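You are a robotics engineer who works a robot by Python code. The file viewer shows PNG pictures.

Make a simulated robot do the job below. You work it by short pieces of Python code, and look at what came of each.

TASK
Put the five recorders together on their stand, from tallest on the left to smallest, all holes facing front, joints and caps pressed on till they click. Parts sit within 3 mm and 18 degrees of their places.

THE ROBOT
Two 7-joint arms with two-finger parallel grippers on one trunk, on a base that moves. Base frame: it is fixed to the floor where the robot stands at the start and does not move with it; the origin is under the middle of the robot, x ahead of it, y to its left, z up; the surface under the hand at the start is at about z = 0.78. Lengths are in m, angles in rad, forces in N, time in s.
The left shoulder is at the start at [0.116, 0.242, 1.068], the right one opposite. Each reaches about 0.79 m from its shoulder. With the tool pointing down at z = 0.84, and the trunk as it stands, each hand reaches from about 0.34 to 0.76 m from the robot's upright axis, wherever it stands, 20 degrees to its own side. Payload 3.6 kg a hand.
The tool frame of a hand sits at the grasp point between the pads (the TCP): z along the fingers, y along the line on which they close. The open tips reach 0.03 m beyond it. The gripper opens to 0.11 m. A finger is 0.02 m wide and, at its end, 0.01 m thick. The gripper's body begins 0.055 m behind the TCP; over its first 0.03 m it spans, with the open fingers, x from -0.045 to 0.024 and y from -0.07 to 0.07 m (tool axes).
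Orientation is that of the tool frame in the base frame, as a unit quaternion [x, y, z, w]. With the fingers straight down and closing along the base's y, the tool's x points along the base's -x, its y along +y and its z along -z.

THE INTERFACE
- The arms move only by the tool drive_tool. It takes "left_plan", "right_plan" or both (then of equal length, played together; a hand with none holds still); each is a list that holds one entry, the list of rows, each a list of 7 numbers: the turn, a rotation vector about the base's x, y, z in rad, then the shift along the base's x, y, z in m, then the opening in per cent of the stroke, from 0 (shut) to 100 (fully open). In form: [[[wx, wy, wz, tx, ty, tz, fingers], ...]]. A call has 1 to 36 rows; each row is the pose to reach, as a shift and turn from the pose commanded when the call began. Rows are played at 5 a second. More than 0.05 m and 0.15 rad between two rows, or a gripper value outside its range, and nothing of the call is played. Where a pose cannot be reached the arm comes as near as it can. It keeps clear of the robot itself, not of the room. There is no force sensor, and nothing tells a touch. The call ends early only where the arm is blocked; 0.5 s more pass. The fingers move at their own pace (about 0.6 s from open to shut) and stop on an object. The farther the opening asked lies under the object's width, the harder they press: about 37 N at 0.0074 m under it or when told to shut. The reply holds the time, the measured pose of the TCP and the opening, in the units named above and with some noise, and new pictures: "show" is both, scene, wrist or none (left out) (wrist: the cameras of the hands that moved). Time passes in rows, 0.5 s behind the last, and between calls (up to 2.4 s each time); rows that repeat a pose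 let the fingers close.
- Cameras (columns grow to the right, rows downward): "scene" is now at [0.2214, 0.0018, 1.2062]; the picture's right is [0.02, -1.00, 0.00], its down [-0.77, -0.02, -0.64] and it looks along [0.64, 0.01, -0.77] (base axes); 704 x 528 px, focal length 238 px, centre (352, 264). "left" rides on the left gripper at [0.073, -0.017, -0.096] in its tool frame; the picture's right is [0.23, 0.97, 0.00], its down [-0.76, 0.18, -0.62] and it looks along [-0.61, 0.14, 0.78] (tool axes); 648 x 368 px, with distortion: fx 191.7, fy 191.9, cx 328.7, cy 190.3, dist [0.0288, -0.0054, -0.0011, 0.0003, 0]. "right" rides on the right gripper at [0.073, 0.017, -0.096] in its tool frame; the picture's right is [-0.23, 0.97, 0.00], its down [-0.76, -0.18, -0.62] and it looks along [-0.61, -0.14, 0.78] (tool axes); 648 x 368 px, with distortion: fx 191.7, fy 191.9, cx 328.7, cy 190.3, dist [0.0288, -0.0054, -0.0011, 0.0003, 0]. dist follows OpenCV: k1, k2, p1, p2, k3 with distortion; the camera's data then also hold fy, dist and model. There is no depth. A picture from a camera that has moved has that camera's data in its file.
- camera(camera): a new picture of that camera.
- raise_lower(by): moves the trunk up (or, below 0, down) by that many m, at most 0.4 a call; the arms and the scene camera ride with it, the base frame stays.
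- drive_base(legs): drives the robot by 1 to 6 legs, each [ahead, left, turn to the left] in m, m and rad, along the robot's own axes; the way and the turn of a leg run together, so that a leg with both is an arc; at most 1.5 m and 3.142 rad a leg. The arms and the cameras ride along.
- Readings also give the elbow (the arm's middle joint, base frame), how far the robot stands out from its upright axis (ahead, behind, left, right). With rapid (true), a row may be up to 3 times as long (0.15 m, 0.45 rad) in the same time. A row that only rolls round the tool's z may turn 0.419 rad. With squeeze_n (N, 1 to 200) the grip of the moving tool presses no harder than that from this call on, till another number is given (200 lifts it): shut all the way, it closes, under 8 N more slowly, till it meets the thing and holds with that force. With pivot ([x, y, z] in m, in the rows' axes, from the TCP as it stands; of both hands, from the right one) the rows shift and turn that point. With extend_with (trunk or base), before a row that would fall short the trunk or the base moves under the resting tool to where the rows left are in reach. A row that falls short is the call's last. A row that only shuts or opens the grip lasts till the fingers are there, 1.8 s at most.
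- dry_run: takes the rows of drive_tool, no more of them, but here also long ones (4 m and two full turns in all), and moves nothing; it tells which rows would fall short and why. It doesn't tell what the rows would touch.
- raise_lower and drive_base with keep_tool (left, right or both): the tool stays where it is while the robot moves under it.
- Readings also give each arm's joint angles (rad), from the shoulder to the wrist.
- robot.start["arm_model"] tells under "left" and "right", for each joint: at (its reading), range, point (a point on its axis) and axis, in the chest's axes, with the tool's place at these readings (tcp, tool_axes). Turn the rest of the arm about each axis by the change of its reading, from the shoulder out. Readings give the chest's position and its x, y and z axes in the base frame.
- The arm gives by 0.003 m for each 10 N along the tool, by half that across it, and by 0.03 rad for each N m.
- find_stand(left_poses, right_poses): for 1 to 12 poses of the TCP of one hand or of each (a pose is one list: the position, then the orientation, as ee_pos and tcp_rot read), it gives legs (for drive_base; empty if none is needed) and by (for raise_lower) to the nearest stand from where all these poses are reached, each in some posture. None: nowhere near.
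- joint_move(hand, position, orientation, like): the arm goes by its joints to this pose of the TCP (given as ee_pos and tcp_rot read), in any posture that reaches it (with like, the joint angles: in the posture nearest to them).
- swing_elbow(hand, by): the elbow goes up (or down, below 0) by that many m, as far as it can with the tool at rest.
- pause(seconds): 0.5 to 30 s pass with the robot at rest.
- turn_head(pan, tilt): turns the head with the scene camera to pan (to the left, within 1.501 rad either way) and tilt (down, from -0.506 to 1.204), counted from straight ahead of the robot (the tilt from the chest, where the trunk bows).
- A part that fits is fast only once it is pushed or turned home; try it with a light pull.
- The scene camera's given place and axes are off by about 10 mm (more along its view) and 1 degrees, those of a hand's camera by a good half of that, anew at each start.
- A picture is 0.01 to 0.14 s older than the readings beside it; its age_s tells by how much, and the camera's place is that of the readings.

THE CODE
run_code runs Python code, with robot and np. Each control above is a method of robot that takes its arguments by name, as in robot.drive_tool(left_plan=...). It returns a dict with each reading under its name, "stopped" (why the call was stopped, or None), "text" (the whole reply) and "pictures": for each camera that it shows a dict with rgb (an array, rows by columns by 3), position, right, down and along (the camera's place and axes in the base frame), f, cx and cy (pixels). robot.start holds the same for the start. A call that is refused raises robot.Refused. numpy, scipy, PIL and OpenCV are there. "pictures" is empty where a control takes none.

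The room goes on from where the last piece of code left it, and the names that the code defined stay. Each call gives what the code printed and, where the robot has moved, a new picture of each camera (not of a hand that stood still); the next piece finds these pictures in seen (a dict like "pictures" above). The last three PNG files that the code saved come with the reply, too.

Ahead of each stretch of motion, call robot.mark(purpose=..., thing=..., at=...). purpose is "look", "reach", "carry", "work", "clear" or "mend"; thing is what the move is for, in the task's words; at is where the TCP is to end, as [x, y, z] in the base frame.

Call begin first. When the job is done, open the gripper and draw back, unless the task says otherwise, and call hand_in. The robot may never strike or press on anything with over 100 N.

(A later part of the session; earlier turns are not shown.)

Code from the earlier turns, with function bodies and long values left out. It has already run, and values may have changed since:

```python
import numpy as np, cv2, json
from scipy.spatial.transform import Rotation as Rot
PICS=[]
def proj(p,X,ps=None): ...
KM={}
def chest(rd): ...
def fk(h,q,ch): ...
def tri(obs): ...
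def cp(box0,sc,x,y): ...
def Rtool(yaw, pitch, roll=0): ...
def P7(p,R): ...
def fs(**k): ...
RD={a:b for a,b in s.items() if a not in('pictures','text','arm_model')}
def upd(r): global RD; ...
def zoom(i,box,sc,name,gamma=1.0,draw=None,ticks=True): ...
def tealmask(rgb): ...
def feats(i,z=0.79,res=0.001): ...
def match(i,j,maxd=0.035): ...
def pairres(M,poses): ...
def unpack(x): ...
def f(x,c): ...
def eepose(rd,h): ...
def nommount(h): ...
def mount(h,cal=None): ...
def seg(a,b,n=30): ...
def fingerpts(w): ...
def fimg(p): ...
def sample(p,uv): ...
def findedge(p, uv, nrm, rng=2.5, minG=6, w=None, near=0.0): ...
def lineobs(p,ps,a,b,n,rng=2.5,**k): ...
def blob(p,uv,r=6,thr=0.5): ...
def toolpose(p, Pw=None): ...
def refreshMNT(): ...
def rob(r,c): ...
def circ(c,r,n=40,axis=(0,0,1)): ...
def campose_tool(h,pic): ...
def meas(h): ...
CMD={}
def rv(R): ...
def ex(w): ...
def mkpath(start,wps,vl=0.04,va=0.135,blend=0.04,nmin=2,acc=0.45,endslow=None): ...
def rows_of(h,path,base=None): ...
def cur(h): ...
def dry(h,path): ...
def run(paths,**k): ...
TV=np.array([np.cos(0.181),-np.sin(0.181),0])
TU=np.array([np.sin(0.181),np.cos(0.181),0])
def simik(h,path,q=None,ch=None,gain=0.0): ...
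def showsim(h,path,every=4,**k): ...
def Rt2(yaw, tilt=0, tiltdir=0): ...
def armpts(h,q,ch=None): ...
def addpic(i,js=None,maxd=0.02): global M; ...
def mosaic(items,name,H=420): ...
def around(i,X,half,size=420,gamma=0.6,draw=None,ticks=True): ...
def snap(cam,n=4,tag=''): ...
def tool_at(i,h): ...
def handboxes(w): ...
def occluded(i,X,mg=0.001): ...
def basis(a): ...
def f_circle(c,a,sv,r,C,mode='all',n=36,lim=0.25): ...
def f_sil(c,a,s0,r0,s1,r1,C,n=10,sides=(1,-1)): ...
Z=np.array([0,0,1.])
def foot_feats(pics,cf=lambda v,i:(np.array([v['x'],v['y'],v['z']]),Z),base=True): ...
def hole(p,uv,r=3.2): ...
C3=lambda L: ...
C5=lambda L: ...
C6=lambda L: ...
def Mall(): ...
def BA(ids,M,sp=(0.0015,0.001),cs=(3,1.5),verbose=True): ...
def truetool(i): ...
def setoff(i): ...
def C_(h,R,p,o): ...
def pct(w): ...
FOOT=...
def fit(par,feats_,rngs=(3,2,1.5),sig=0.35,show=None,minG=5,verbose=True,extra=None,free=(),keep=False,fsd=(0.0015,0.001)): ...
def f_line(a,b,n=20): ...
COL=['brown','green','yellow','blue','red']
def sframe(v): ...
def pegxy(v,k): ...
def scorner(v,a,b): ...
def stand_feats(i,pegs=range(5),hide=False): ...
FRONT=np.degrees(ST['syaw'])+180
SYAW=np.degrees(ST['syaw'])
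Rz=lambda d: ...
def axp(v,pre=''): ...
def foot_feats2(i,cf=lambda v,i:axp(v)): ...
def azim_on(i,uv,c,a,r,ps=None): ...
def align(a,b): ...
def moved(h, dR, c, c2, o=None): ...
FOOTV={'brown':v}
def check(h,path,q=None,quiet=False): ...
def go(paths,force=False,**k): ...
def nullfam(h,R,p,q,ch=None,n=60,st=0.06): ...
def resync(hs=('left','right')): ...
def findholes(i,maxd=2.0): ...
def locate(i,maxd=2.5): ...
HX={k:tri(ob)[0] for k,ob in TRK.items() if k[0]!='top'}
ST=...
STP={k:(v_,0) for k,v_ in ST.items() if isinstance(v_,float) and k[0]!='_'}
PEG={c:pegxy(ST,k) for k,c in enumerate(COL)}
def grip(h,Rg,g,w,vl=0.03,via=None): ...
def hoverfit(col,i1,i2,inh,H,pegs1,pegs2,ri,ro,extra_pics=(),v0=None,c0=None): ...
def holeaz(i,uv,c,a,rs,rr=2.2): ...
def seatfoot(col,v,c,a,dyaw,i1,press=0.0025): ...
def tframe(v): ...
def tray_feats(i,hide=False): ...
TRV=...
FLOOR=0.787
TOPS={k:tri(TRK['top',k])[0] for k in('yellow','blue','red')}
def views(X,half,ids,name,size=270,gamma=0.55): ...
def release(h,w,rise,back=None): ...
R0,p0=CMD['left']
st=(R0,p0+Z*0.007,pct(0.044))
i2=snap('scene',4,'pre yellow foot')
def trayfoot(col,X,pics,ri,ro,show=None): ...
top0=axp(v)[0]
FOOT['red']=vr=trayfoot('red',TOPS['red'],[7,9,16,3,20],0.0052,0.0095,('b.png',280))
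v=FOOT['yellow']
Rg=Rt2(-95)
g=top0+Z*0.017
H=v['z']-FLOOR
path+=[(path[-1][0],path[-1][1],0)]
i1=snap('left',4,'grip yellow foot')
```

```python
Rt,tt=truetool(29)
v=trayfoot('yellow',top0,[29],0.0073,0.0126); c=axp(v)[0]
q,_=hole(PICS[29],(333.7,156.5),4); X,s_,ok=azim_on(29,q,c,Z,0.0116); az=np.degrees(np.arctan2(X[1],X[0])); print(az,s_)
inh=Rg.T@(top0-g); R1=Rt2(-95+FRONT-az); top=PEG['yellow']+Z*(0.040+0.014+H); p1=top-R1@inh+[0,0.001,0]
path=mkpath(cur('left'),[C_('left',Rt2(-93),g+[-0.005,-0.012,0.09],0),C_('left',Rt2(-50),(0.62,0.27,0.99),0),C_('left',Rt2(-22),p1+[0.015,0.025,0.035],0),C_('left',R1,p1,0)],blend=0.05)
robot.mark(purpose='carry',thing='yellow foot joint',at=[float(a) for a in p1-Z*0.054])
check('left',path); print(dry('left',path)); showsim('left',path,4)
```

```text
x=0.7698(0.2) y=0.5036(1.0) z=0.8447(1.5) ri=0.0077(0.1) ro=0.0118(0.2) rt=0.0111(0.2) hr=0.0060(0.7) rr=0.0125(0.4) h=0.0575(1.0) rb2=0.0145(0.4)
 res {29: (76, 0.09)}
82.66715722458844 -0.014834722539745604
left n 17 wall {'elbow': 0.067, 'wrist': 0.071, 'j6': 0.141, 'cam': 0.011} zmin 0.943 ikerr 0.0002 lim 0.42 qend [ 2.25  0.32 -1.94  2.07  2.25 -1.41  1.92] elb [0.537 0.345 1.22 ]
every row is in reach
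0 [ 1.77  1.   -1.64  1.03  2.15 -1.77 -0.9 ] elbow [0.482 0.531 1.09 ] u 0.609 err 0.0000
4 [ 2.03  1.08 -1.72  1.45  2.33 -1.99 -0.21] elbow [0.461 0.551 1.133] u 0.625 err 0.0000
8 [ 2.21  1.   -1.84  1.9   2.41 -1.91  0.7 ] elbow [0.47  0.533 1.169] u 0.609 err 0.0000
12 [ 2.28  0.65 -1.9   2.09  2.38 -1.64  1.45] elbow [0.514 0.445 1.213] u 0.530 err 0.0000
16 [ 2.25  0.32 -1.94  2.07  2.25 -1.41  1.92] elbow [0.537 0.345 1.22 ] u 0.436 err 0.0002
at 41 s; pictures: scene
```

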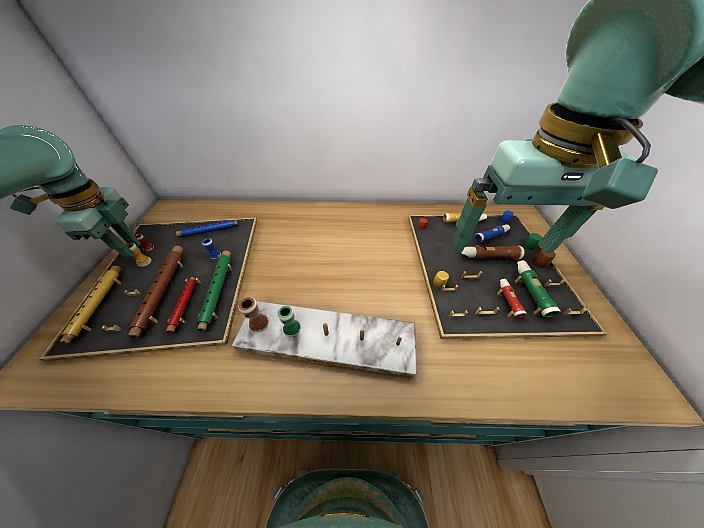

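```python
run({'left':path})
i1=snap('left',4,'hover yellow foot'); i2=snap('scene',4,'hover yellow foot'); print(i1,i2)
v,c,a=hoverfit('yellow',i1,i2,inh,H,[2,3,4],[2,3,4],0.0075,0.0124); FOOTV['yellow']=v
holeaz(i1,(333.7,156.5),c,a,(0.0116,),4)
```

```text
left at [0.5055 0.0736 0.9311] err mm [ 1.  -1.6  0.3] mrad [ 0.6 -1.7 -2.2] w 0.0225 q [2.297, 0.311, -1.974, 2.073, 2.272, -1.367, 1.897] elb [0.5322, 0.3431, 1.2317] t 45.1
30 31
x=0.5032(0.9) y=0.0739(0.2) z=0.9151(1.3) ax=0.0074(8.8) ay=-0.0152(2.9) ri=0.0074(0.1) rt=0.0106(0.2) hr=0.0043(0.6) rr=0.0126(0.3) h=0.0576(0.4) rb2=0.0145(0.3)
 res {30: (165, 0.14), 31: (68, 0.17)}
 pert {30: [np.float64(0.8), np.float64(-0.2), np.float64(1.0), np.float64(-0.6), np.float64(0.1), np.float64(-0.5)], 31: [np.float64(-0.3), np.float64(0.0), np.float64(-0.2), np.float64(-0.4), np.float64(0.2), np.float64(0.9)]}
top-peg [-0.0014 -0.0008  0.1132] bottom-peg [-0.0018  0.0001  0.0556]
inhand [ 0.0018 -0.0005  0.0156] expected [0.    0.    0.017] tool-cmd [ 0.0004 -0.0013 -0.0001]
hole [333.8361 157.1444] r 0.0116 az 163.3 s -0.0134 True
at 45 s; pictures: scene, left, a.png
```

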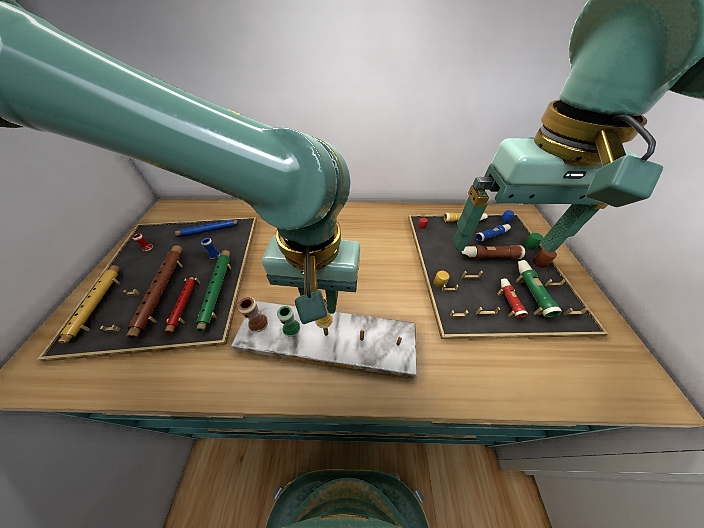

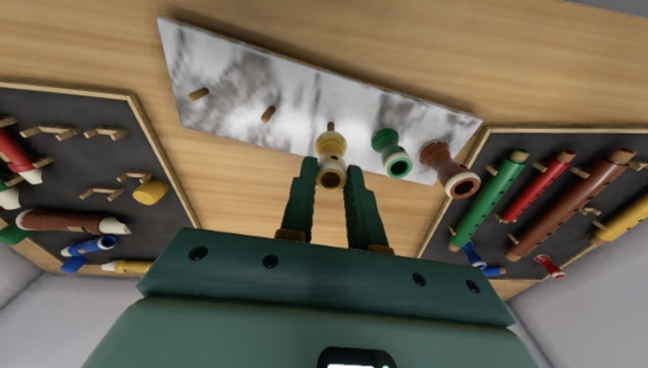

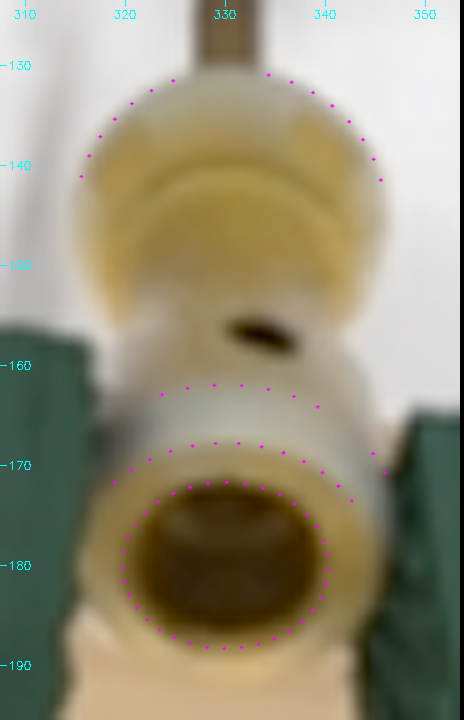

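```python
def toolv(v,j):
    Rc,tc=v['PS'][j]; Rm,tm=mount(PICS[j]['cam']); Rt=Rc@Rm.T; return Rt,tc-Rt@tm
def hoverfit(col,i1,i2,inh,H,pegs1,pegs2,ri,ro,extra_pics=(),v0=None,c0=None,zs=0.0006,ina=None):
    Rt,tt=toolpose(PICS[i1]); c0=tt+Rt@inh if c0 is None else c0
    par=dict(STP); par.update(x=(c0[0],0.003),y=(c0[1],0.003),z=(c0[2],0.003),ax=(0,0.015),ay=(0,0.015),ri=(ri,0.0002),rt=(ro*0.86,0.001),hr=(ro*0.39,0.001),rr=(ro,0.0005),h=(H,0.0004),rb2=(ro*1.16,0.001))
    if v0: par.update({k:(v0[k],0) for k in('ri','rt','hr','rr','h','rb2')})
    F=foot_feats2(i1)+foot_feats2(i2)+stand_feats(i1,pegs1,True)+stand_feats(i2,pegs2,True)
    for j in extra_pics: F+=foot_feats2(j)+stand_feats(j,pegs2,True)
    def ex_(v):
        Rt,tt=toolv(v,i1); c,a=axp(v); return (Rt.T@(c-tt)-inh)/np.array([0.001,0.0005,zs])
    v=fit(par,F,free=(i1,i2,*extra_pics),show=('a.png',400),keep=True,extra=ex_)
    c,a=axp(v); print('top-peg',c-PEG[col],'bottom-peg',c-a*v['h']-PEG[col]); Rt,tt=truetool(i1); print('inhand',Rt.T@(c-tt),'expected',inh,'tool-cmd',tt-CMD['left'][1])
    return v,c,a
inh=np.array([0,0,0.0177])
v,c,a=hoverfit('yellow',30,31,inh,H,[2,3,4],[2,3,4],0.0075,0.0124); FOOTV['yellow']=v
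i1,i2=seatfoot('yellow',v,c,a,-1,30,0.002); print(i1,i2)
v2,c,a=hoverfit('yellow',i1,i2,inh,H,[3,4],[3,4],0.0075,0.0124,v0=v)
```

```text
x=0.5047(0.4) y=0.0738(0.1) z=0.9129(0.5) ax=-0.0008(10.9) ay=-0.0063(10.6) ri=0.0075(0.1) rt=0.0108(0.1) hr=0.0050(0.7) rr=0.0124(0.4) h=0.0576(0.4) rb2=0.0146(0.6)
 res {30: (154, 0.16), 31: (68, 0.18)}
 pert {30: [np.float64(0.1), np.float64(-0.1), np.float64(0.1), np.float64(-0.0), np.float64(-0.0), np.float64(-0.0)], 31: [np.float64(-0.0), np.float64(0.0), np.float64(-0.0), np.float64(-0.0), np.float64(0.0), np.float64(0.1)]}
top-peg [ 0.0001 -0.0009  0.1111] bottom-peg [ 0.0001 -0.0006  0.0535]
inhand [ 0.0003 -0.0002  0.0177] expected [0.     0.     0.0177] tool-cmd [ 0.0004 -0.0013 -0.0001]
off left [ 0.4 -1.3 -0.1] [ 1.4 -2.  -1.1]
left n 8 wall {'elbow': 0.258, 'wrist': 0.535, 'j6': 0.505, 'cam': 0.547} zmin 0.945 ikerr 0.0002 lim 0.43 qend [ 2.17  0.29 -2.04  2.08  2.08 -1.29  1.92] elb [0.547 0.334 1.192]
left at [0.5058 0.0774 0.8781] err mm [1.3 1.2 2.8] mrad [-1.4 -4.3 -1.6] w 0.0225 q [2.18, 0.291, -2.039, 2.08, 2.086, -1.286, 1.918] elb [0.5454, 0.3335, 1.1945] t 46.8
32 33
x=0.5042(0.3) y=0.0751(0.2) z=0.8608(0.4) ax=0.0299(3.8) ay=-0.0097(3.1)
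 res {32: (140, 0.21), 33: (69, 0.18)}
 pert {32: [np.float64(0.2), np.float64(-0.7), np.float64(0.1), np.float64(-1.2), np.float64(-2.0), np.float64(0.2)], 33: [np.float64(-0.5), np.float64(0.2), np.float64(-0.4), np.float64(-0.1), np.float64(0.2), np.float64(0.6)]}
top-peg [-0.0005  0.0004  0.059 ] bottom-peg [-0.0022  0.001   0.0014]
inhand [ 0.0006 -0.0003  0.0175] expected [0.     0.     0.0177] tool-cmd [ 0.0002 -0.0008  0.003 ]
at 47 s; pictures: scene, left, a.png
```

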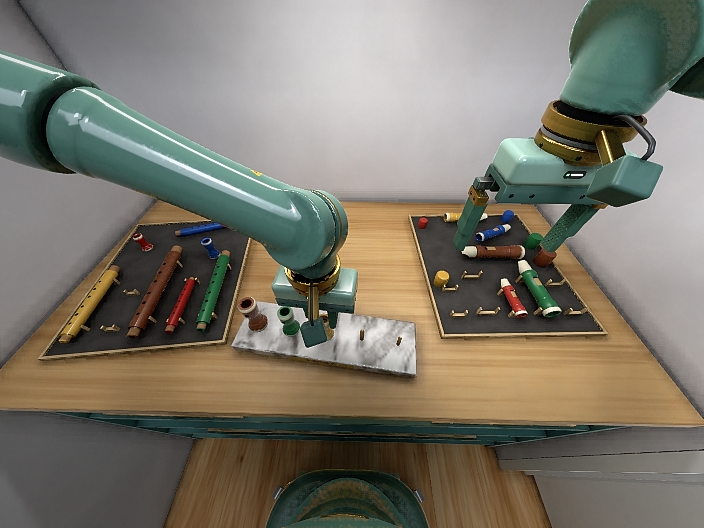

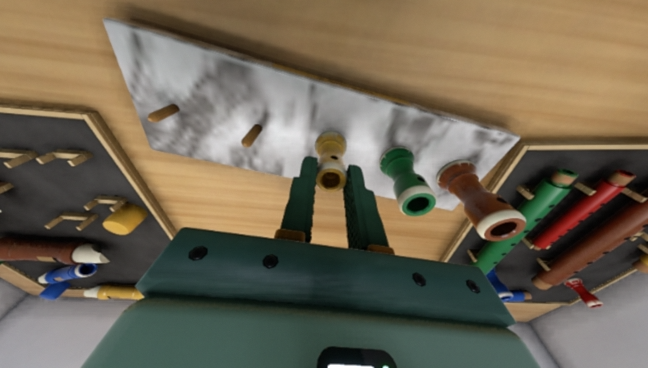

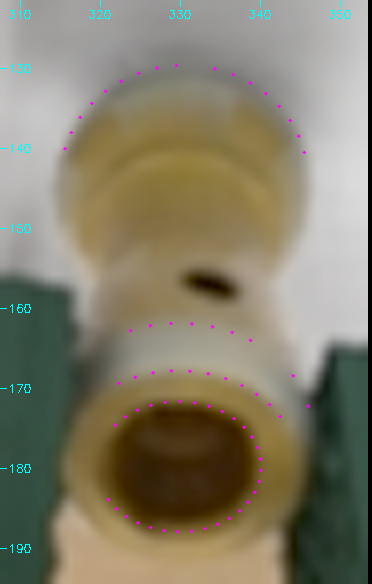

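```python
SW=np.array([np.cos(ST['syaw']),np.sin(ST['syaw']),0]); SL=np.cross(Z,SW)
def obs_pose(h,camxyz,yaw,pitch,roll=0):
    R=Rtool(yaw,pitch,roll); return R,np.array(camxyz)-R@mount(h)[1]
def obs_uv(h,R,p,X):
    Rm,tm=mount(h); pic=PICS[1] if h=='right' else PICS[2]; return proj(pic,X,(R@Rm,p+R@tm))
HF=dict(brown=0.0741,green=0.0657,yellow=0.0588,blue=0.050,red=0.044)
for yaw,pitch,w_,l_,z_ in((58,35,0.10,-0.17,0.93),(52,30,0.09,-0.17,0.93),(45,30,0.07,-0.18,0.93)):
    cam=PEG['red']+SW*w_+SL*l_; cam[2]=z_; Ro,po=obs_pose('right',cam,yaw,pitch)
    print(po,[np.round(obs_uv('right',Ro,po,PEG[c_]+Z*HF[c_])).tolist() for c_ in COL])
    pr=mkpath(cur('right'),[(Ro,po,0)]); check('right',pr); print(dry('right',pr))
```

```text
[ 0.5839 -0.1652  0.8894] [[474.0, 200.0], [482.0, 188.0], [494.0, 171.0], [514.0, 142.0], [551.0, 91.0]]
right n 12 wall {'elbow': 0.043, 'wrist': 0.295, 'j6': 0.234, 'cam': 0.295} zmin 0.969 ikerr 0.0946 lim 0.01 qend [ 2.36  0.9  -2.14  2.24 -1.96  0.94 -2.99] elb [ 0.307 -0.412  1.195]
right hand would fall short: row 7, 8, 9, 10, 11, 12 (row 7: joint 7 at its end (1 is at the shoulder); short by 0.004 m and 0.035 rad; another posture of the arm reaches the last pose; with extend_with the robot looks for a place from which the rows are in reach)
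[ 0.5801 -0.1739  0.8799] [[507.0, 214.0], [514.0, 200.0], [525.0, 182.0], [542.0, 151.0], [575.0, 97.0]]
right n 11 wall {'elbow': 0.045, 'wrist': 0.293, 'j6': 0.235, 'cam': 0.289} zmin 0.956 ikerr 0.0719 lim 0.00 qend [ 2.5   0.82 -2.38  2.2  -1.84  0.79 -3.  ] elb [ 0.308 -0.398  1.225]
right hand would fall short: row 7, 8, 9, 10, 11 (row 7: joint 7 at its end (1 is at the shoulder); short by 0.004 m and 0.017 rad; another posture of the arm reaches the last pose; with extend_with the robot looks for a place from which the rows are in reach)
[ 0.5659 -0.188   0.8799] [[535.0, 209.0], [540.0, 195.0], [547.0, 177.0], [557.0, 146.0], [578.0, 96.0]]
right n 11 wall {'elbow': 0.036, 'wrist': 0.266, 'j6': 0.216, 'cam': 0.265} zmin 0.892 ikerr 0.0135 lim 0.01 qend [ 2.4   0.86 -2.52  2.13 -1.83  0.54 -2.99] elb [ 0.31  -0.41   1.197]
right hand would fall short: row 9, 10, 11 (row 9: joint 3, 7 at its end (1 is at the shoulder); short by 0.014 m and 0.087 rad; another posture of the arm reaches the last pose; with extend_with the robot looks for a place from which the rows are in reach)
at 47 s; pictures: scene
```

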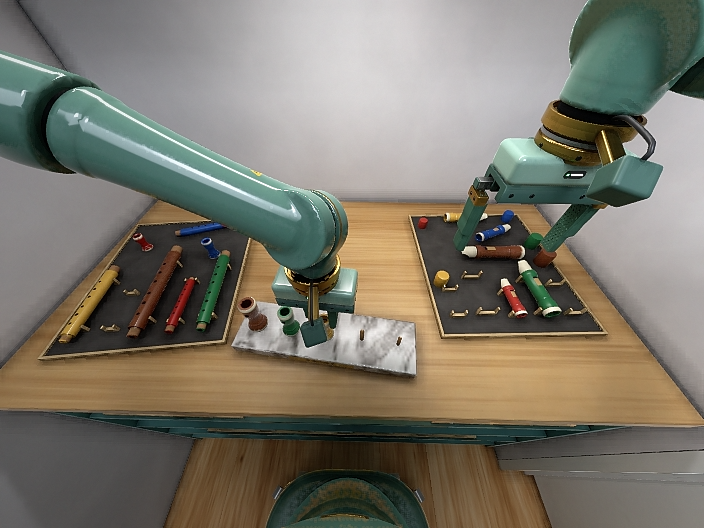

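```python
CH0=chest(RD)
def chshift(dv=0,du=0,dz=0,dyaw=0,ch=None):
    R,t=CH0 if ch is None else ch; b=np.array([*RD['robot x, y, heading'][:2],0]); Rr=Rz(dyaw); return Rr@R,b+Rr@(t-b)+TV*dv+TU*du+Z*dz
def solve_all(h,R,p,ch,n=60,seed=0):
    rng=np.random.default_rng(seed); out=[]; m=KM[h]
    for k in range(n):
        q0=np.r_[rng.uniform(0,2.5),rng.uniform(0,1.3),rng.uniform(-2,0.5),rng.uniform(1,2.3),rng.uniform(m['rng'][4:,0],m['rng'][4:,1])]
        q,el,e=simik(h,[(R,p,0)]*4,q0,ch)[-1]
        if e<5e-4: out.append((q,el))
    return sorted(out,key=lambda a:(np.sign(a[0][5]),a[1][2]))
def simseq(h,start,wps,q,ch,name=''):
    pa=mkpath(start,wps,blend=0.04); o=simik(h,pa,q,ch); sg=1 if h=='left' else -1; wall=0.757 if h=='left' else 0.473
    cl=min(wall-sg*(a[1]@TU)-0.065 for a in o); Q=np.array([a[0] for a in o]); lim=np.minimum(Q-KM[h]['rng'][:,0],KM[h]['rng'][:,1]-Q).min(0)
    print(name,'n',len(pa),'err %.4f'%max(a[2] for a in o),'wall %.3f'%cl,'elbz %.2f'%min(a[1][2] for a in o),'lim j%d %.2f'%(lim.argmin()+1,lim.min()),'dqmax %.2f'%np.abs(np.diff(Q,axis=0)).max(),np.round(o[-1][0],2),np.round(o[-1][1],2))
    return pa[-1],o[-1][0]
ch=chshift(-0.12)
st=cur('left'); q=np.array(RD['left_joint angles'])
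for col,pk,yaw in(('brown',(0.63,0.428,0.83),-4),('green',(0.62,0.306,0.83),-4),('yellow',(0.63,0.55,0.83),-4)):
    pk=np.array(pk); Rp=Rtool(yaw,0); Rl=Rtool(SYAW,90); pl=PEG[col]+Z*(HF[col]+0.075)-SW*0.02
    st,q=simseq('left',st,[(Rp,pk+Z*0.1,0),(Rp,pk,0)],q,ch,col+' pick')
    st,q=simseq('left',st,[(Rp,pk+Z*0.1,0),(Rl,pl+Z*0.06,0),(Rl,pl,0)],q,ch,col+' place')
print('all postures at place'); 
for q_,el in solve_all('left',Rtool(SYAW,90),PEG['green']+Z*0.14-SW*0.02,ch,40): print(np.round(q_,2),np.round(el,2))
```

```text
brown pick n 14 err 0.0001 wall 0.092 elbz 1.11 lim j3 0.49 dqmax 0.10 [ 1.95  0.92 -2.07  1.31  2.18 -1.45  0.86] [0.38 0.54 1.11]
brown place n 17 err 0.0001 wall 0.046 elbz 1.06 lim j4 0.00 dqmax 0.22 [ 1.69  0.92 -2.07  2.41  0.   -1.77  2.45] [0.38 0.54 1.06]
green pick n 16 err 0.0001 wall 0.077 elbz 1.06 lim j4 0.08 dqmax 0.22 [ 1.99  0.7  -2.12  1.4   2.19 -1.38  1.12] [0.41 0.48 1.13]
green place n 17 err 0.0001 wall 0.106 elbz 1.08 lim j4 0.05 dqmax 0.21 [ 1.81  0.55 -2.22  2.35  0.37 -2.19  2.8 ] [0.43 0.44 1.08]
yellow pick n 16 err 0.0001 wall 0.039 elbz 1.09 lim j3 0.00 dqmax 0.33 [ 2.13  0.95 -2.51  1.08  2.47 -1.3   0.38] [0.36 0.55 1.14]
yellow place n 18 err 0.0002 wall 0.046 elbz 1.07 lim j3 0.00 dqmax 0.30 [ 1.78  0.29 -2.17  2.24  0.66 -2.43  2.97] [0.44 0.36 1.07]
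all postures at place
code16:73: RuntimeWarning: divide by zero encountered in scalar divide
  q=np.clip(q+dq*min(1,0.3/np.abs(dq).max()),m['rng'][:,0],m['rng'][:,1])
[ 0.26  0.23 -0.57  2.35 -0.32 -1.    0.91] [0.17 0.39 0.79]
[ 0.26  0.24 -0.57  2.35 -0.33 -1.01  0.92] [0.17 0.4  0.79]
[ 0.02 -0.3  -0.27  2.35  0.06 -0.72 -0.05] [0.08 0.25 0.8 ]
[ 0.01 -0.33 -0.26  2.35  0.09 -0.71 -0.11] [0.07 0.24 0.8 ]
[ 0.5   0.5  -0.84  2.35 -0.32 -1.28  1.37] [0.25 0.46 0.83]
[ 0.62  0.58 -0.96  2.35 -0.29 -1.38  1.52] [0.27 0.47 0.85]
[ 0.68  0.61 -1.03  2.35 -0.27 -1.43  1.59] [0.29 0.48 0.86]
[ 0.74  0.64 -1.09  2.35 -0.25 -1.48  1.66] [0.3  0.48 0.87]
[ 0.79  0.66 -1.15  2.35 -0.23 -1.52  1.71] [0.31 0.49 0.88]
[ 1.01  0.72 -1.39  2.35 -0.14 -1.68  1.93] [0.34 0.49 0.92]
[ 1.19  0.73 -1.57  2.35 -0.06 -1.79  2.1 ] [0.37 0.49 0.95]
[ 1.51  0.69 -1.9   2.35  1.95  1.99 -2.04] [0.4  0.47 1.01]
[ 1.69  0.62 -2.09  2.35  1.96  2.11 -1.96] [0.42 0.46 1.05]
at 47 s; pictures: none, as the robot has not moved
```

```python
import warnings; warnings.filterwarnings('ignore')
def listall(h,R,p,ch,name,n=30):
    S=solve_all(h,R,p,ch,n); print(name); last=None
    for q_,el in S:
        key=(np.sign(q_[5]),round(el[2]/0.07))
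        if key!=last: print('   ',np.round(q_,2),np.round(el,2),'u %.2f'%(el@TU))
        last=key
cam=PEG['red']+SW*0.09-SL*0.17; cam[2]=0.93; Ro,po=obs_pose('right',cam,52,30)
listall('right',Ro,po,CH0,'obs now'); listall('right',Ro,po,ch,'obs back')
chR=chshift(-0.12,0.08)
listall('right',Rtool(-9,0),np.array([0.53,-0.37,0.84]),chR,'green head pick')
listall('right',Rtool(80,0),np.array([0.66,-0.35,0.83]),chR,'brown head pick')
listall('right',Rtool(SYAW,90),PEG['green']+Z*0.30-SW*0.02,chR,'green place')
listall('right',Rtool(SYAW,90),PEG['red']+Z*0.19-SW*0.02,chR,'red place')
```

```text
obs now
    [ 0.73  0.22 -0.06  1.99  2.03 -2.8   0.66] [ 0.32 -0.25  0.84] u -0.19
    [ 0.99  0.82 -0.69  1.99  1.81 -1.74  0.31] [ 0.29 -0.4   0.95] u -0.34
    [ 1.52  1.01 -1.39  1.99  1.82 -1.24  0.2 ] [ 0.3  -0.43  1.05] u -0.37
    [ 1.79  1.02 -1.72  1.99  1.85 -1.06  0.15] [ 0.3  -0.43  1.09] u -0.37
    [ 0.8   0.55 -0.34  1.99 -2.83  2.18  2.02] [ 0.3  -0.34  0.88] u -0.28
    [ 1.05  0.86 -0.77  1.99 -2.34  1.67  2.43] [ 0.29 -0.4   0.96] u -0.34
obs back
    [ 1.03  0.04  0.05  1.41  1.48 -2.5   0.07] [ 0.28 -0.19  0.9 ] u -0.13
    [ 1.67  0.73 -1.52  1.41  2.05 -1.22 -0.15] [ 0.25 -0.36  1.06] u -0.31
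    [ 1.84  0.72 -1.8   1.41  2.17 -1.06 -0.24] [ 0.26 -0.36  1.1 ] u -0.31
    [1.03 0.   0.09 1.41 2.58 2.53 1.19] [ 0.28 -0.18  0.9 ] u -0.12
    [ 1.2   0.54 -0.69  1.41 -2.5   1.81  2.04] [ 0.25 -0.32  0.96] u -0.27
    [ 1.58  0.73 -1.37  1.41 -1.89  1.31  2.3 ] [ 0.25 -0.36  1.04] u -0.31
green head pick
    [ 1.31  0.23  0.53  0.83  0.51 -2.36  0.29] [ 0.31 -0.18  0.97] u -0.13
    [ 1.51  0.78 -1.17  0.83  1.91 -1.91  0.6 ] [ 0.25 -0.29  1.04] u -0.24
    [1.31 0.23 0.52 0.83 1.89 2.37 1.67] [ 0.31 -0.19  0.97] u -0.13
    [ 1.42  0.75 -0.92  0.83 -2.71  2.02  2.42] [ 0.25 -0.29  1.02] u -0.24
    [ 1.84  0.78 -1.96  0.83 -1.77  1.58  2.66] [ 0.26 -0.29  1.09] u -0.24
brown head pick
green place
    [ 0.8  -0.38 -0.9   2.01 -0.45 -1.83  1.11] [0.24 0.05 0.87] u 0.10
    [ 0.95 -0.28 -0.98  2.01 -0.23 -2.06  1.34] [0.28 0.02 0.88] u 0.07
    [ 1.27 -0.11 -1.18  2.01  0.37 -2.53  1.93] [ 0.33 -0.04  0.95] u 0.02
    [ 2.71 -0.28 -2.16  2.01 -2.86  2.   -1.31] [0.27 0.02 1.32] u 0.07
red place
at 47 s; pictures: none, as the robot has not moved
```

```python
def letgo(h,thing,w,rise):
    R0,p0=CMD[h]; robot.mark(purpose='clear',thing=thing,at=[float(a) for a in p0+Z*rise])
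    path=[(R0,p0+Z*0.003,pct(w)),(R0,p0+Z*0.003,pct(w))]+mkpath((R0,p0+Z*0.003,pct(w)),[(R0,p0+Z*rise,pct(w))],acc=0.6,endslow=5)
    return go({h:path})
letgo('left','yellow foot joint',0.04,0.05)
g=TOPS['blue']+Z*0.017; Rg=Rt2(-35)
path=mkpath(cur('left'),[(Rt2(-20),CMD['left'][1]+[0.04,0.0,0.04],pct(0.044)),(Rg,g+[-0.02,-0.03,0.08],pct(0.046)),(Rg,g+Z*0.04,pct(0.046))],blend=0.04)
robot.mark(purpose='reach',thing='blue foot joint',at=[float(a) for a in g])
go({'left':path})
i1=snap('left',4,'pre blue foot'); i2=snap('scene',4,'pre blue foot'); print(i1,i2); locate(i1); setoff(i1)
FOOT['blue']=v=trayfoot('blue',TOPS['blue'],[i1,6,5,3,20],0.0065,0.011,('a.png',280)); top0=axp(v)[0]
q0=np.array(RD['right_joint angles']); cam=PEG['red']+SW*0.09-SL*0.17; cam[2]=0.93; Ro,po=obs_pose('right',cam,52,30)
q1=simik('right',[(Ro,po+Z*0.09,0)]*6,[1.6,0.9,-1.3,2.0,1.85,-1.4,0.2])[-1][0]; print(np.round(q1,2))
for t in np.linspace(0,1,9):
    A=armpts('right',q0+(q1-q0)*t); print({k:np.round(x_,2).tolist() for k,x_ in A.items()})
```

```text
left n 5 wall {'elbow': 0.257, 'wrist': 0.535, 'j6': 0.506, 'cam': 0.547} zmin 0.948 ikerr 0.0001 lim 0.43 qend [ 2.28  0.32 -1.98  2.08  2.25 -1.35  1.88] elb [0.534 0.344 1.224]
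left at [0.5033 0.0751 0.9249] err mm [-1.1 -1.2 -0.4] mrad [-0.9 -2.4 -1.1] w 0.0398 q [2.286, 0.316, -1.979, 2.084, 2.248, -1.351, 1.883] elb [0.5326, 0.3452, 1.2265] t 48.3
left n 13 wall {'elbow': 0.128, 'wrist': 0.234, 'j6': 0.284, 'cam': 0.221} zmin 0.965 ikerr 0.0002 lim 0.45 qend [ 1.97  0.79 -1.9   1.27  2.26 -1.69  0.53] elb [0.519 0.479 1.126]
left at [0.767  0.3341 0.8933] err mm [-0.3 -1.  -1.3] mrad [0.3 1.  0.5] w 0.0459 q [1.963, 0.792, -1.876, 1.267, 2.253, -1.703, 0.534] elb [0.5198, 0.4799, 1.1242] t 51.3
34 35
few holes 3
off left [-0.3 -1.  -1.3] [0.3 1.  0.5]
x=0.7651(0.1) y=0.3345(0.1) z=0.8395(0.3) ri=0.0064(0.1) ro=0.0115(0.1) rt=0.0092(0.1) hr=0.0034(0.4) rr=0.0110(0.2) h=0.0492(0.6) rb2=0.0121(0.3)
 res {34: (97, 0.11), 6: (53, 0.53), 5: (79, 0.29), 3: (106, 0.27), 20: (105, 0.33)}
[ 1.68  1.01 -1.28  2.    2.06 -1.47  0.32]
{'elbow': [0.33, -0.41, 1.16], 'wrist': [0.5, -0.18, 1.23], 'j6': [0.52, -0.26, 1.27], 'cam': [0.42, -0.17, 1.14], 'tcp': [0.5, -0.18, 1.04]}
{'elbow': [0.33, -0.41, 1.15], 'wrist': [0.5, -0.19, 1.21], 'j6': [0.54, -0.27, 1.22], 'cam': [0.42, -0.13, 1.15], 'tcp': [0.48, -0.11, 1.04]}
{'elbow': [0.33, -0.42, 1.14], 'wrist': [0.51, -0.2, 1.2], 'j6': [0.55, -0.27, 1.17], 'cam': [0.44, -0.1, 1.2], 'tcp': [0.48, -0.04, 1.09]}
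{'elbow': [0.32, -0.42, 1.13], 'wrist': [0.51, -0.21, 1.19], 'j6': [0.53, -0.26, 1.13], 'cam': [0.49, -0.11, 1.26], 'tcp': [0.51, -0.02, 1.17]}
{'elbow': [0.32, -0.42, 1.12], 'wrist': [0.51, -0.21, 1.18], 'j6': [0.51, -0.24, 1.1], 'cam': [0.56, -0.15, 1.27], 'tcp': [0.57, -0.04, 1.22]}
{'elbow': [0.32, -0.42, 1.11], 'wrist': [0.52, -0.22, 1.17], 'j6': [0.47, -0.23, 1.09], 'cam': [0.63, -0.21, 1.22], 'tcp': [0.64, -0.09, 1.2]}
{'elbow': [0.31, -0.43, 1.1], 'wrist': [0.52, -0.23, 1.16], 'j6': [0.45, -0.22, 1.11], 'cam': [0.63, -0.25, 1.13], 'tcp': [0.68, -0.13, 1.13]}
{'elbow': [0.31, -0.43, 1.09], 'wrist': [0.52, -0.24, 1.15], 'j6': [0.43, -0.22, 1.13], 'cam': [0.58, -0.27, 1.05], 'tcp': [0.66, -0.16, 1.04]}
{'elbow': [0.3, -0.43, 1.08], 'wrist': [0.52, -0.25, 1.13], 'j6': [0.44, -0.24, 1.16], 'cam': [0.51, -0.27, 1.02], 'tcp': [0.58, -0.17, 0.97]}
at 51 s; pictures: scene, left, a.png
```

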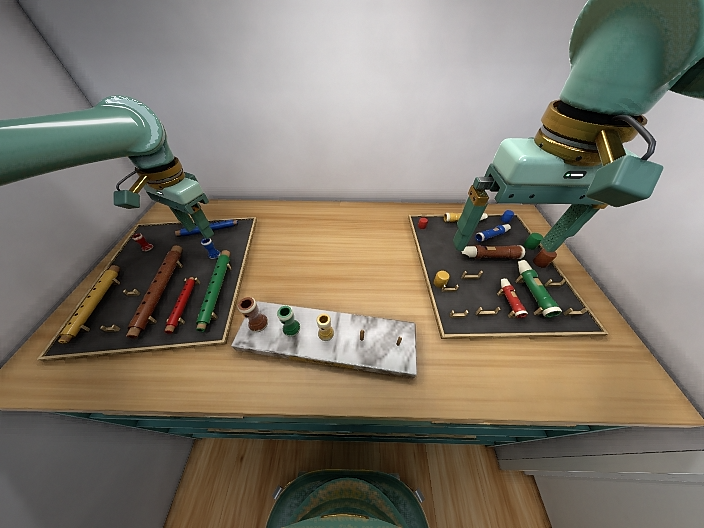

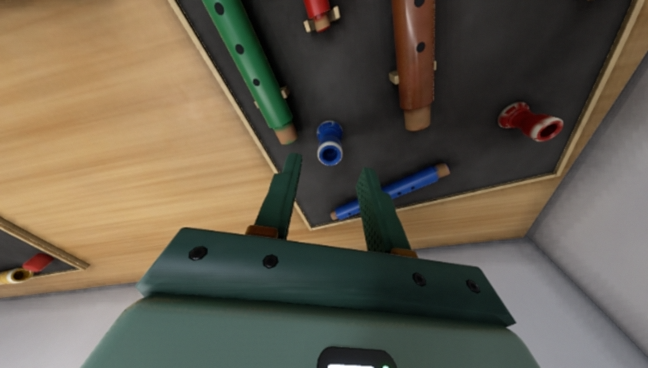

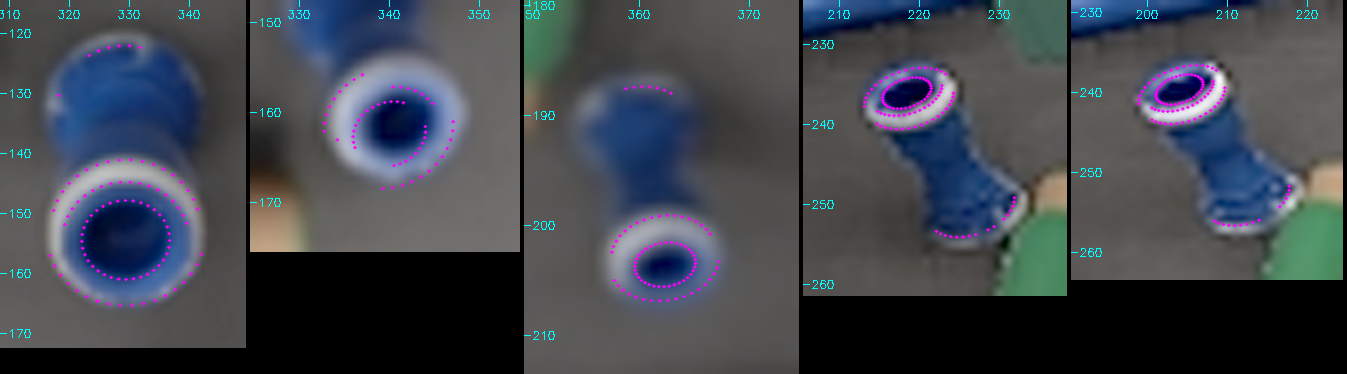

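```python
def locate(i,maxd=4.0,extraF=()):
    p=PICS[i]; p.pop('fix',None); H=findholes(i,maxd); X=np.array([HX[k] for k in H]).reshape(-1,3); U=np.array(list(H.values())).reshape(-1,2)
    par={k:(TRV[k],0) for k in('tx','ty','tz','tyaw','tgx','tgy','tL','tW','tr')}
    F=[(a,b,dict(c_,wt=0.4,rs=1)) for a,b,c_ in tray_feats(i)]+list(extraF)
    v=fit(par,F,free=(i,),keep=True,extra=lambda v: rob((proj(p,X,v['PS'][i])-U).ravel()/0.3,1.5),verbose=False)
    print('loc',i,len(H),'res',np.round(np.median(np.abs(proj(p,X)-U)),2) if len(H) else None,'pert',[round(v['_%d_%d'%(i,k)]*1000,1) for k in range(6)]); return H
H_=locate(34); setoff(34)
FOOT['blue']=v=trayfoot('blue',TOPS['blue'],[34,6,5,3,20],0.0065,0.011); top0=axp(v)[0]
robot.mark(purpose='clear',thing='right hand, out of the way of the stand',at=[float(a) for a in po])
try:
    r=upd(robot.joint_move(hand='right',position=[float(a) for a in po+Z*0.09],orientation=[float(a) for a in Rot.from_matrix(Ro).as_quat()],like=[float(a) for a in q1])); print(r['text'])
    CMD['right']=(Ro,po+Z*0.09)
except robot.Refused as e: print('refused',e)
```

```text
loc 34 4 res 0.1 pert [np.float64(-1.0), np.float64(-0.5), np.float64(-0.4), np.float64(0.7), np.float64(1.1), np.float64(-0.4)]
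off left [ 0.5 -0.1 -1.6] [-0.7  0.5  0. ]
x=0.7666(0.1) y=0.3351(0.1) z=0.8380(0.2) ri=0.0065(0.1) ro=0.0116(0.1) rt=0.0093(0.1) hr=0.0031(0.4) rr=0.0112(0.1) h=0.0490(0.7) rb2=0.0124(0.3)
 res {34: (97, 0.1), 6: (78, 0.19), 5: (80, 0.34), 3: (106, 0.2), 20: (104, 0.3)}
time_s: 56.3
left_ee_pos: [0.7677, 0.3344, 0.8924]
left_tcp_rot: [0.301, 0.953, 0.001, -0.001]
left_width: 0.0459
left_joint angles: [1.948, 0.785, -1.876, 1.255, 2.246, -1.693, 0.525]
left_elbow: [0.517, 0.4778, 1.1251]
right_ee_pos: [0.5823, -0.1747, 0.9695]
right_tcp_rot: [-0.424, 0.868, 0.113, 0.233]
right_width: 0.11
right_joint angles: [1.646, 1.002, -1.26, 1.993, 2.049, -1.478, 0.311]
right_elbow: [0.3047, -0.4327, 1.079]
trunk travel left (down, up): [-0.215, 0.548]
robot x, y, heading: [0.1053, 0.1028, -0.177]
stands out: [0.672, 0.309, 0.513, 0.561]
chest position: [0.1863, 0.0881, 1.1044]
chest axes: [[0.9568, -0.1748, -0.2323], [0.1797, 0.9837, 0.0], [0.2285, -0.0418, 0.9726]]
head pan, tilt: [0.021, 0.878]
at 56 s; pictures: scene, right
```

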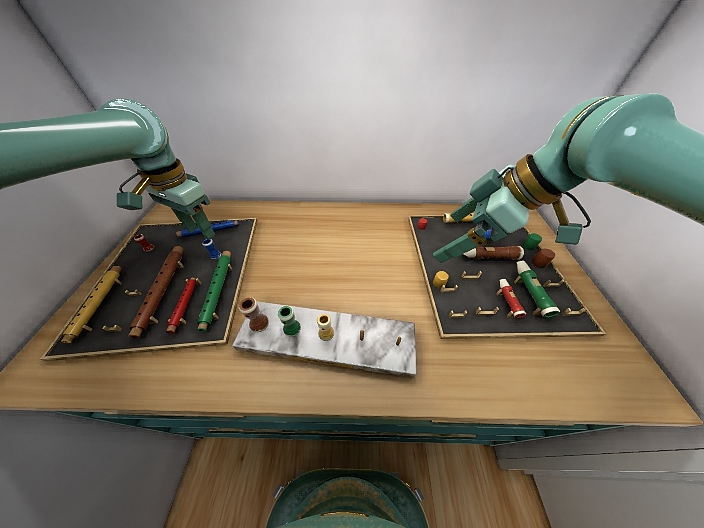

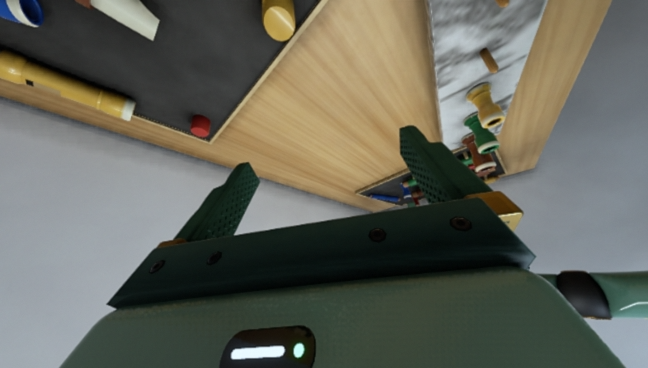

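```python
iR=snap('right',4,'right tray view'); i1=snap('left',4,'pre blue foot'); locate(i1); setoff(i1); print(iR,i1)
Rg=Rt2(-35); g=top0+Z*0.018; H=top0[2]-FLOOR
robot.mark(purpose='reach',thing='blue foot joint',at=[float(a) for a in g])
grip('left',Rg,g,0.036)
assert 0.018<RD['left_width']<0.025
inh=Rg.T@(top0-g); R1=Rt2(-198); top=PEG['blue']+Z*(0.034+0.014+H); p1=top-R1@inh+[0,0.001,0]
path=mkpath(cur('left'),[C_('left',Rt2(-42),g+[0,-0.008,0.08],0),C_('left',Rt2(-120),(0.65,0.14,0.97),0),C_('left',Rt2(-185),p1+[0.035,0.005,0.03],0),C_('left',R1,p1,0)],blend=0.05)
cam=PEG['red']+SW*0.09-SL*0.19; cam[2]=0.93; Ro,po=obs_pose('right',cam,52,30)
pr=mkpath(cur('right'),[(Ro,po,0)],vl=0.012)
robot.mark(purpose='carry',thing='blue foot joint',at=[float(a) for a in p1-Z*0.048])
go({'left':path,'right':pr})
i1=snap('left',4,'hover blue foot'); i2=snap('scene',4,'hover blue foot'); i3=snap('right',4,'hover blue foot'); print(i1,i2,i3)
views(top-Z*0.02,0.035,[i1,i2,i3],'b.png',450)
```

```text
loc 37 5 res 0.23 pert [np.float64(0.9), np.float64(-1.6), np.float64(0.6), np.float64(1.2), np.float64(0.1), np.float64(0.8)]
off left [ 1.3  0.3 -0.4] [2.5 0.8 0.9]
36 37
left n 5 wall {'elbow': 0.128, 'wrist': 0.234, 'j6': 0.285, 'cam': 0.221} zmin 0.926 ikerr 0.0001 lim 0.63 qend [ 1.87  0.79 -1.88  1.26  2.18 -1.6   0.49] elb [0.521 0.477 1.108]
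left at [0.7648 0.3351 0.8557] err mm [-0.5  0.3 -0.7] mrad [ 3.  -2.6  2.1] w 0.0205 q [1.869, 0.787, -1.869, 1.258, 2.169, -1.602, 0.497] elb [0.5197, 0.4794, 1.1065] t 58.0
left n 24 wall {'elbow': 0.129, 'wrist': 0.236, 'j6': 0.287, 'cam': 0.221} zmin 0.936 ikerr 0.0001 lim 0.51 qend [ 1.75  0.16 -1.49  1.92  2.22 -2.03 -0.84] elb [0.558 0.29  1.086]
right n 10 wall {'elbow': 0.03, 'wrist': 0.247, 'j6': 0.26, 'cam': 0.246} zmin 0.896 ikerr 0.0002 lim 0.51 qend [ 1.43  1.05 -1.29  1.98  1.85 -1.28  0.14] elb [ 0.28  -0.436  1.042]
left at [0.4832 0.0099 0.9191] err mm [ 0.8 -0.7 -0.1] mrad [0.2 4.4 4.5] w 0.0206 q [1.777, 0.168, -1.503, 1.93, 2.231, -2.009, -0.843] elb [0.5585, 0.2864, 1.0912] t 64.0
right at [ 0.5732 -0.1926  0.8815] err mm [-0.7  0.3  1.6] mrad [ 3.7 -0.1 -3.5] w 0.0001 q [1.428, 1.059, -1.279, 1.997, 1.847, -1.285, 0.157] elb [0.2806, -0.439, 1.0396] t 64.0
38 39 40
at 64 s; pictures: scene, right, left, b.png
```

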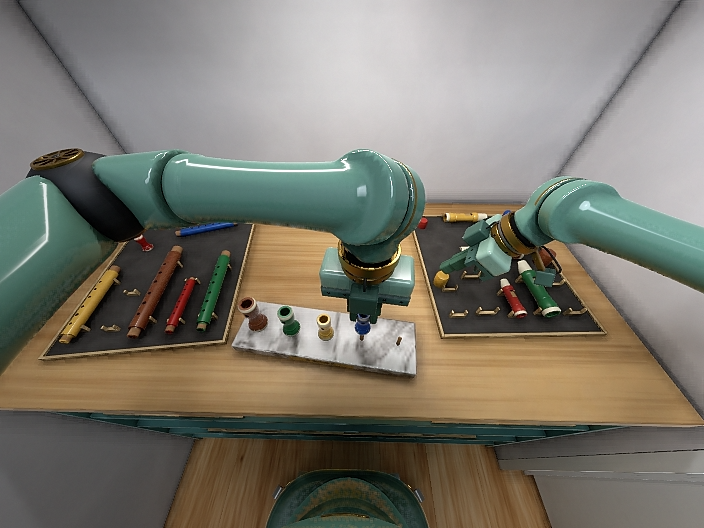

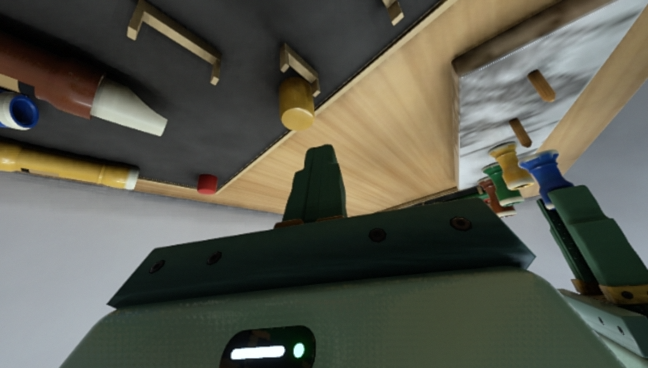

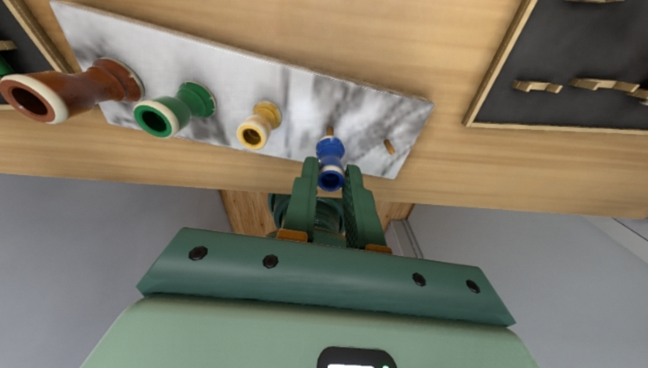

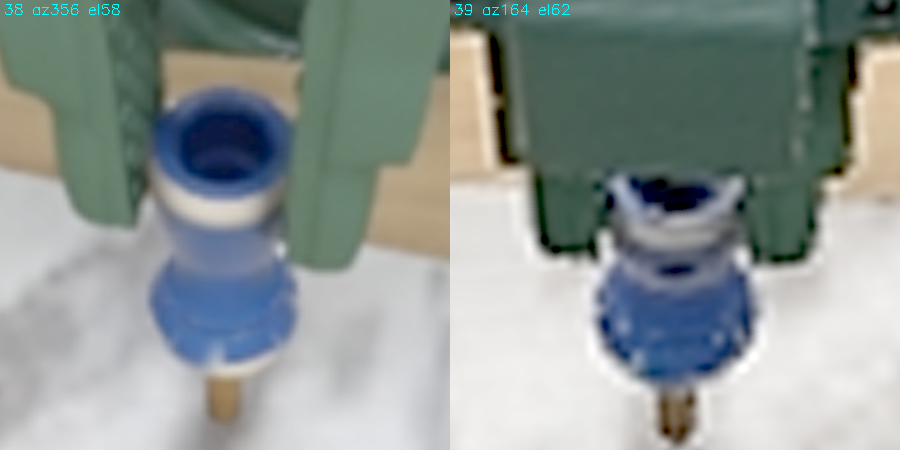

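```python
inh=np.array([0,0,0.0178])
v,c,a=hoverfit('blue',38,39,inh,H,[3,4],[4],0.0064,0.0112); FOOTV['blue']=v
X0=c-Z*0.013+0.0098*np.array([np.cos(np.radians(164)),np.sin(np.radians(164)),0]); uv=proj(PICS[39],X0); print(uv)
holeaz(39,uv,c,a,(0.0098,),1.6)
prof=np.vstack([circ(c-a*v['h'],0.0145,40),circ(c,0.0112,30),circ(PEG['blue'],0.0036,12),circ(PEG['red'],0.003,12)])
mosaic([zoom(39,(348,308,378,345),14,None,0.7,[(uv,(255,0,0))]),zoom(40,(470,50,600,220),5,None,0.7,[(proj(PICS[40],prof),(255,0,255))])],'b.png');
```

```text
x=0.4827(0.2) y=0.0101(0.2) z=0.9002(0.3) ax=0.0119(4.3) ay=-0.0038(3.6) ri=0.0069(0.1) rt=0.0096(0.1) hr=0.0046(0.5) rr=0.0107(0.3) h=0.0506(0.4) rb2=0.0134(0.2)
 res {38: (154, 0.2), 39: (125, 0.15)}
 pert {38: [np.float64(2.1), np.float64(-1.3), np.float64(0.5), np.float64(0.0), np.float64(0.0), np.float64(-0.5)], 39: [np.float64(-0.7), np.float64(0.5), np.float64(-0.3), np.float64(-0.0), np.float64(0.3), np.float64(0.8)]}
top-peg [-0.0011  0.0002  0.0983] bottom-peg [-0.0017  0.0004  0.0477]
inhand [-0.0006  0.0001  0.0183] expected [0.     0.     0.0178] tool-cmd [ 0.0009 -0.0005 -0.0007]
[362.3536 322.799 ]
hole [362.83   322.9338] r 0.0098 az 168.5 s -0.0131 True
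at 64 s; pictures: a.png, b.png
```

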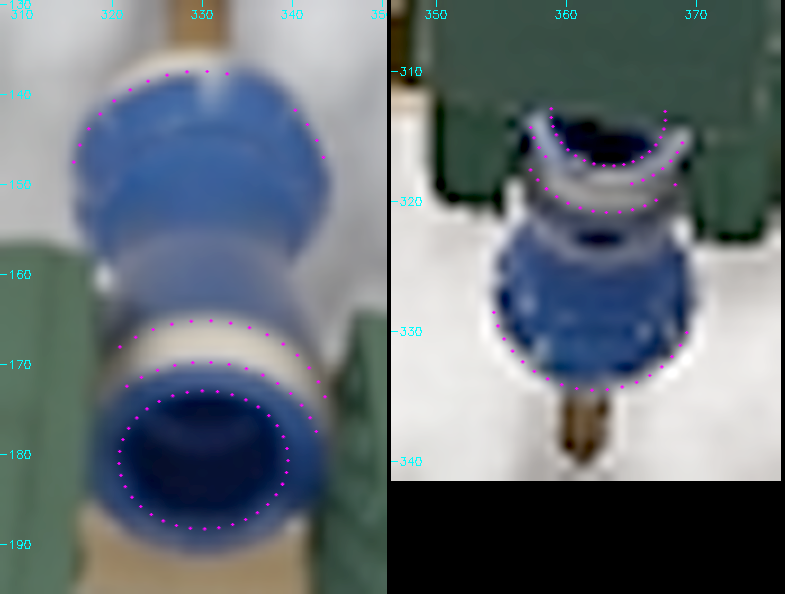

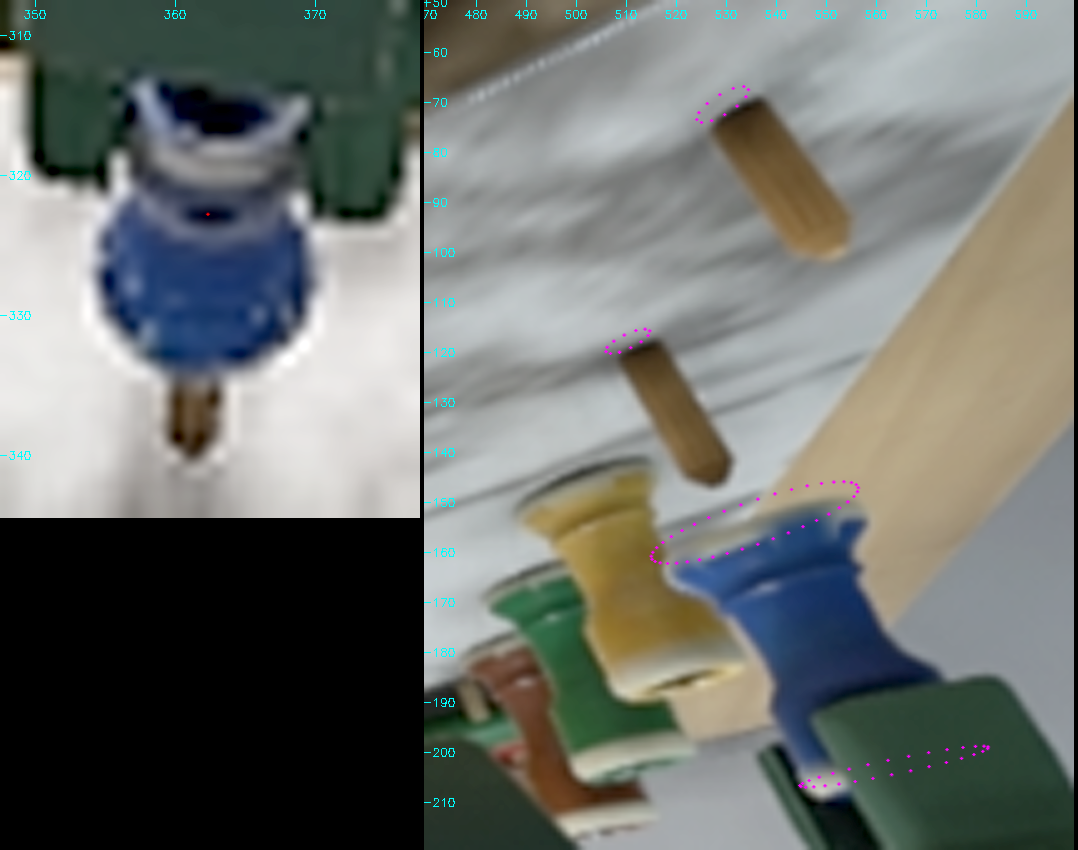

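```python
i1,i2=seatfoot('blue',v,c,a+0.5*(Z-a),-5,38,0.002); i3=snap('right',4,'set blue foot'); print(i1,i2,i3)
v2,c,a=hoverfit('blue',i1,i2,inh,H,[4],[4],0.0064,0.0112,v0=v)
zoom(i3,(470,50,600,220),5,'b.png',0.7);
```

```text
off left [ 0.9 -0.5 -0.7] [2.3 3.1 5. ]
left n 8 wall {'elbow': 0.306, 'wrist': 0.604, 'j6': 0.55, 'cam': 0.637} zmin 0.94 ikerr 0.0002 lim 0.57 qend [ 1.63  0.17 -1.53  1.93  2.07 -2.01 -0.95] elb [0.557 0.291 1.044]
left at [0.4843 0.0102 0.8709] err mm [ 1.  -0.1  1.4] mrad [4.2 0.1 4.2] w 0.0206 q [1.648, 0.168, -1.538, 1.925, 2.08, -1.998, -0.949] elb [0.554, 0.2896, 1.0478] t 65.9
41 42 43
x=0.4834(0.2) y=0.0096(0.2) z=0.8528(0.3) ax=-0.0009(4.0) ay=0.0042(3.8)
 res {41: (126, 0.18), 42: (107, 0.21)}
 pert {41: [np.float64(-0.2), np.float64(0.0), np.float64(0.5), np.float64(-0.5), np.float64(-0.6), np.float64(0.1)], 42: [np.float64(-0.1), np.float64(0.3), np.float64(-0.5), np.float64(-0.3), np.float64(0.0), np.float64(0.5)]}
top-peg [-0.0003 -0.0002  0.0509] bottom-peg [-0.0003 -0.0005  0.0003]
inhand [-0.0005  0.0001  0.0182] expected [0.     0.     0.0178] tool-cmd [ 0.0005 -0.0007  0.0015]
at 66 s; pictures: scene, left, a.png, b.png
```

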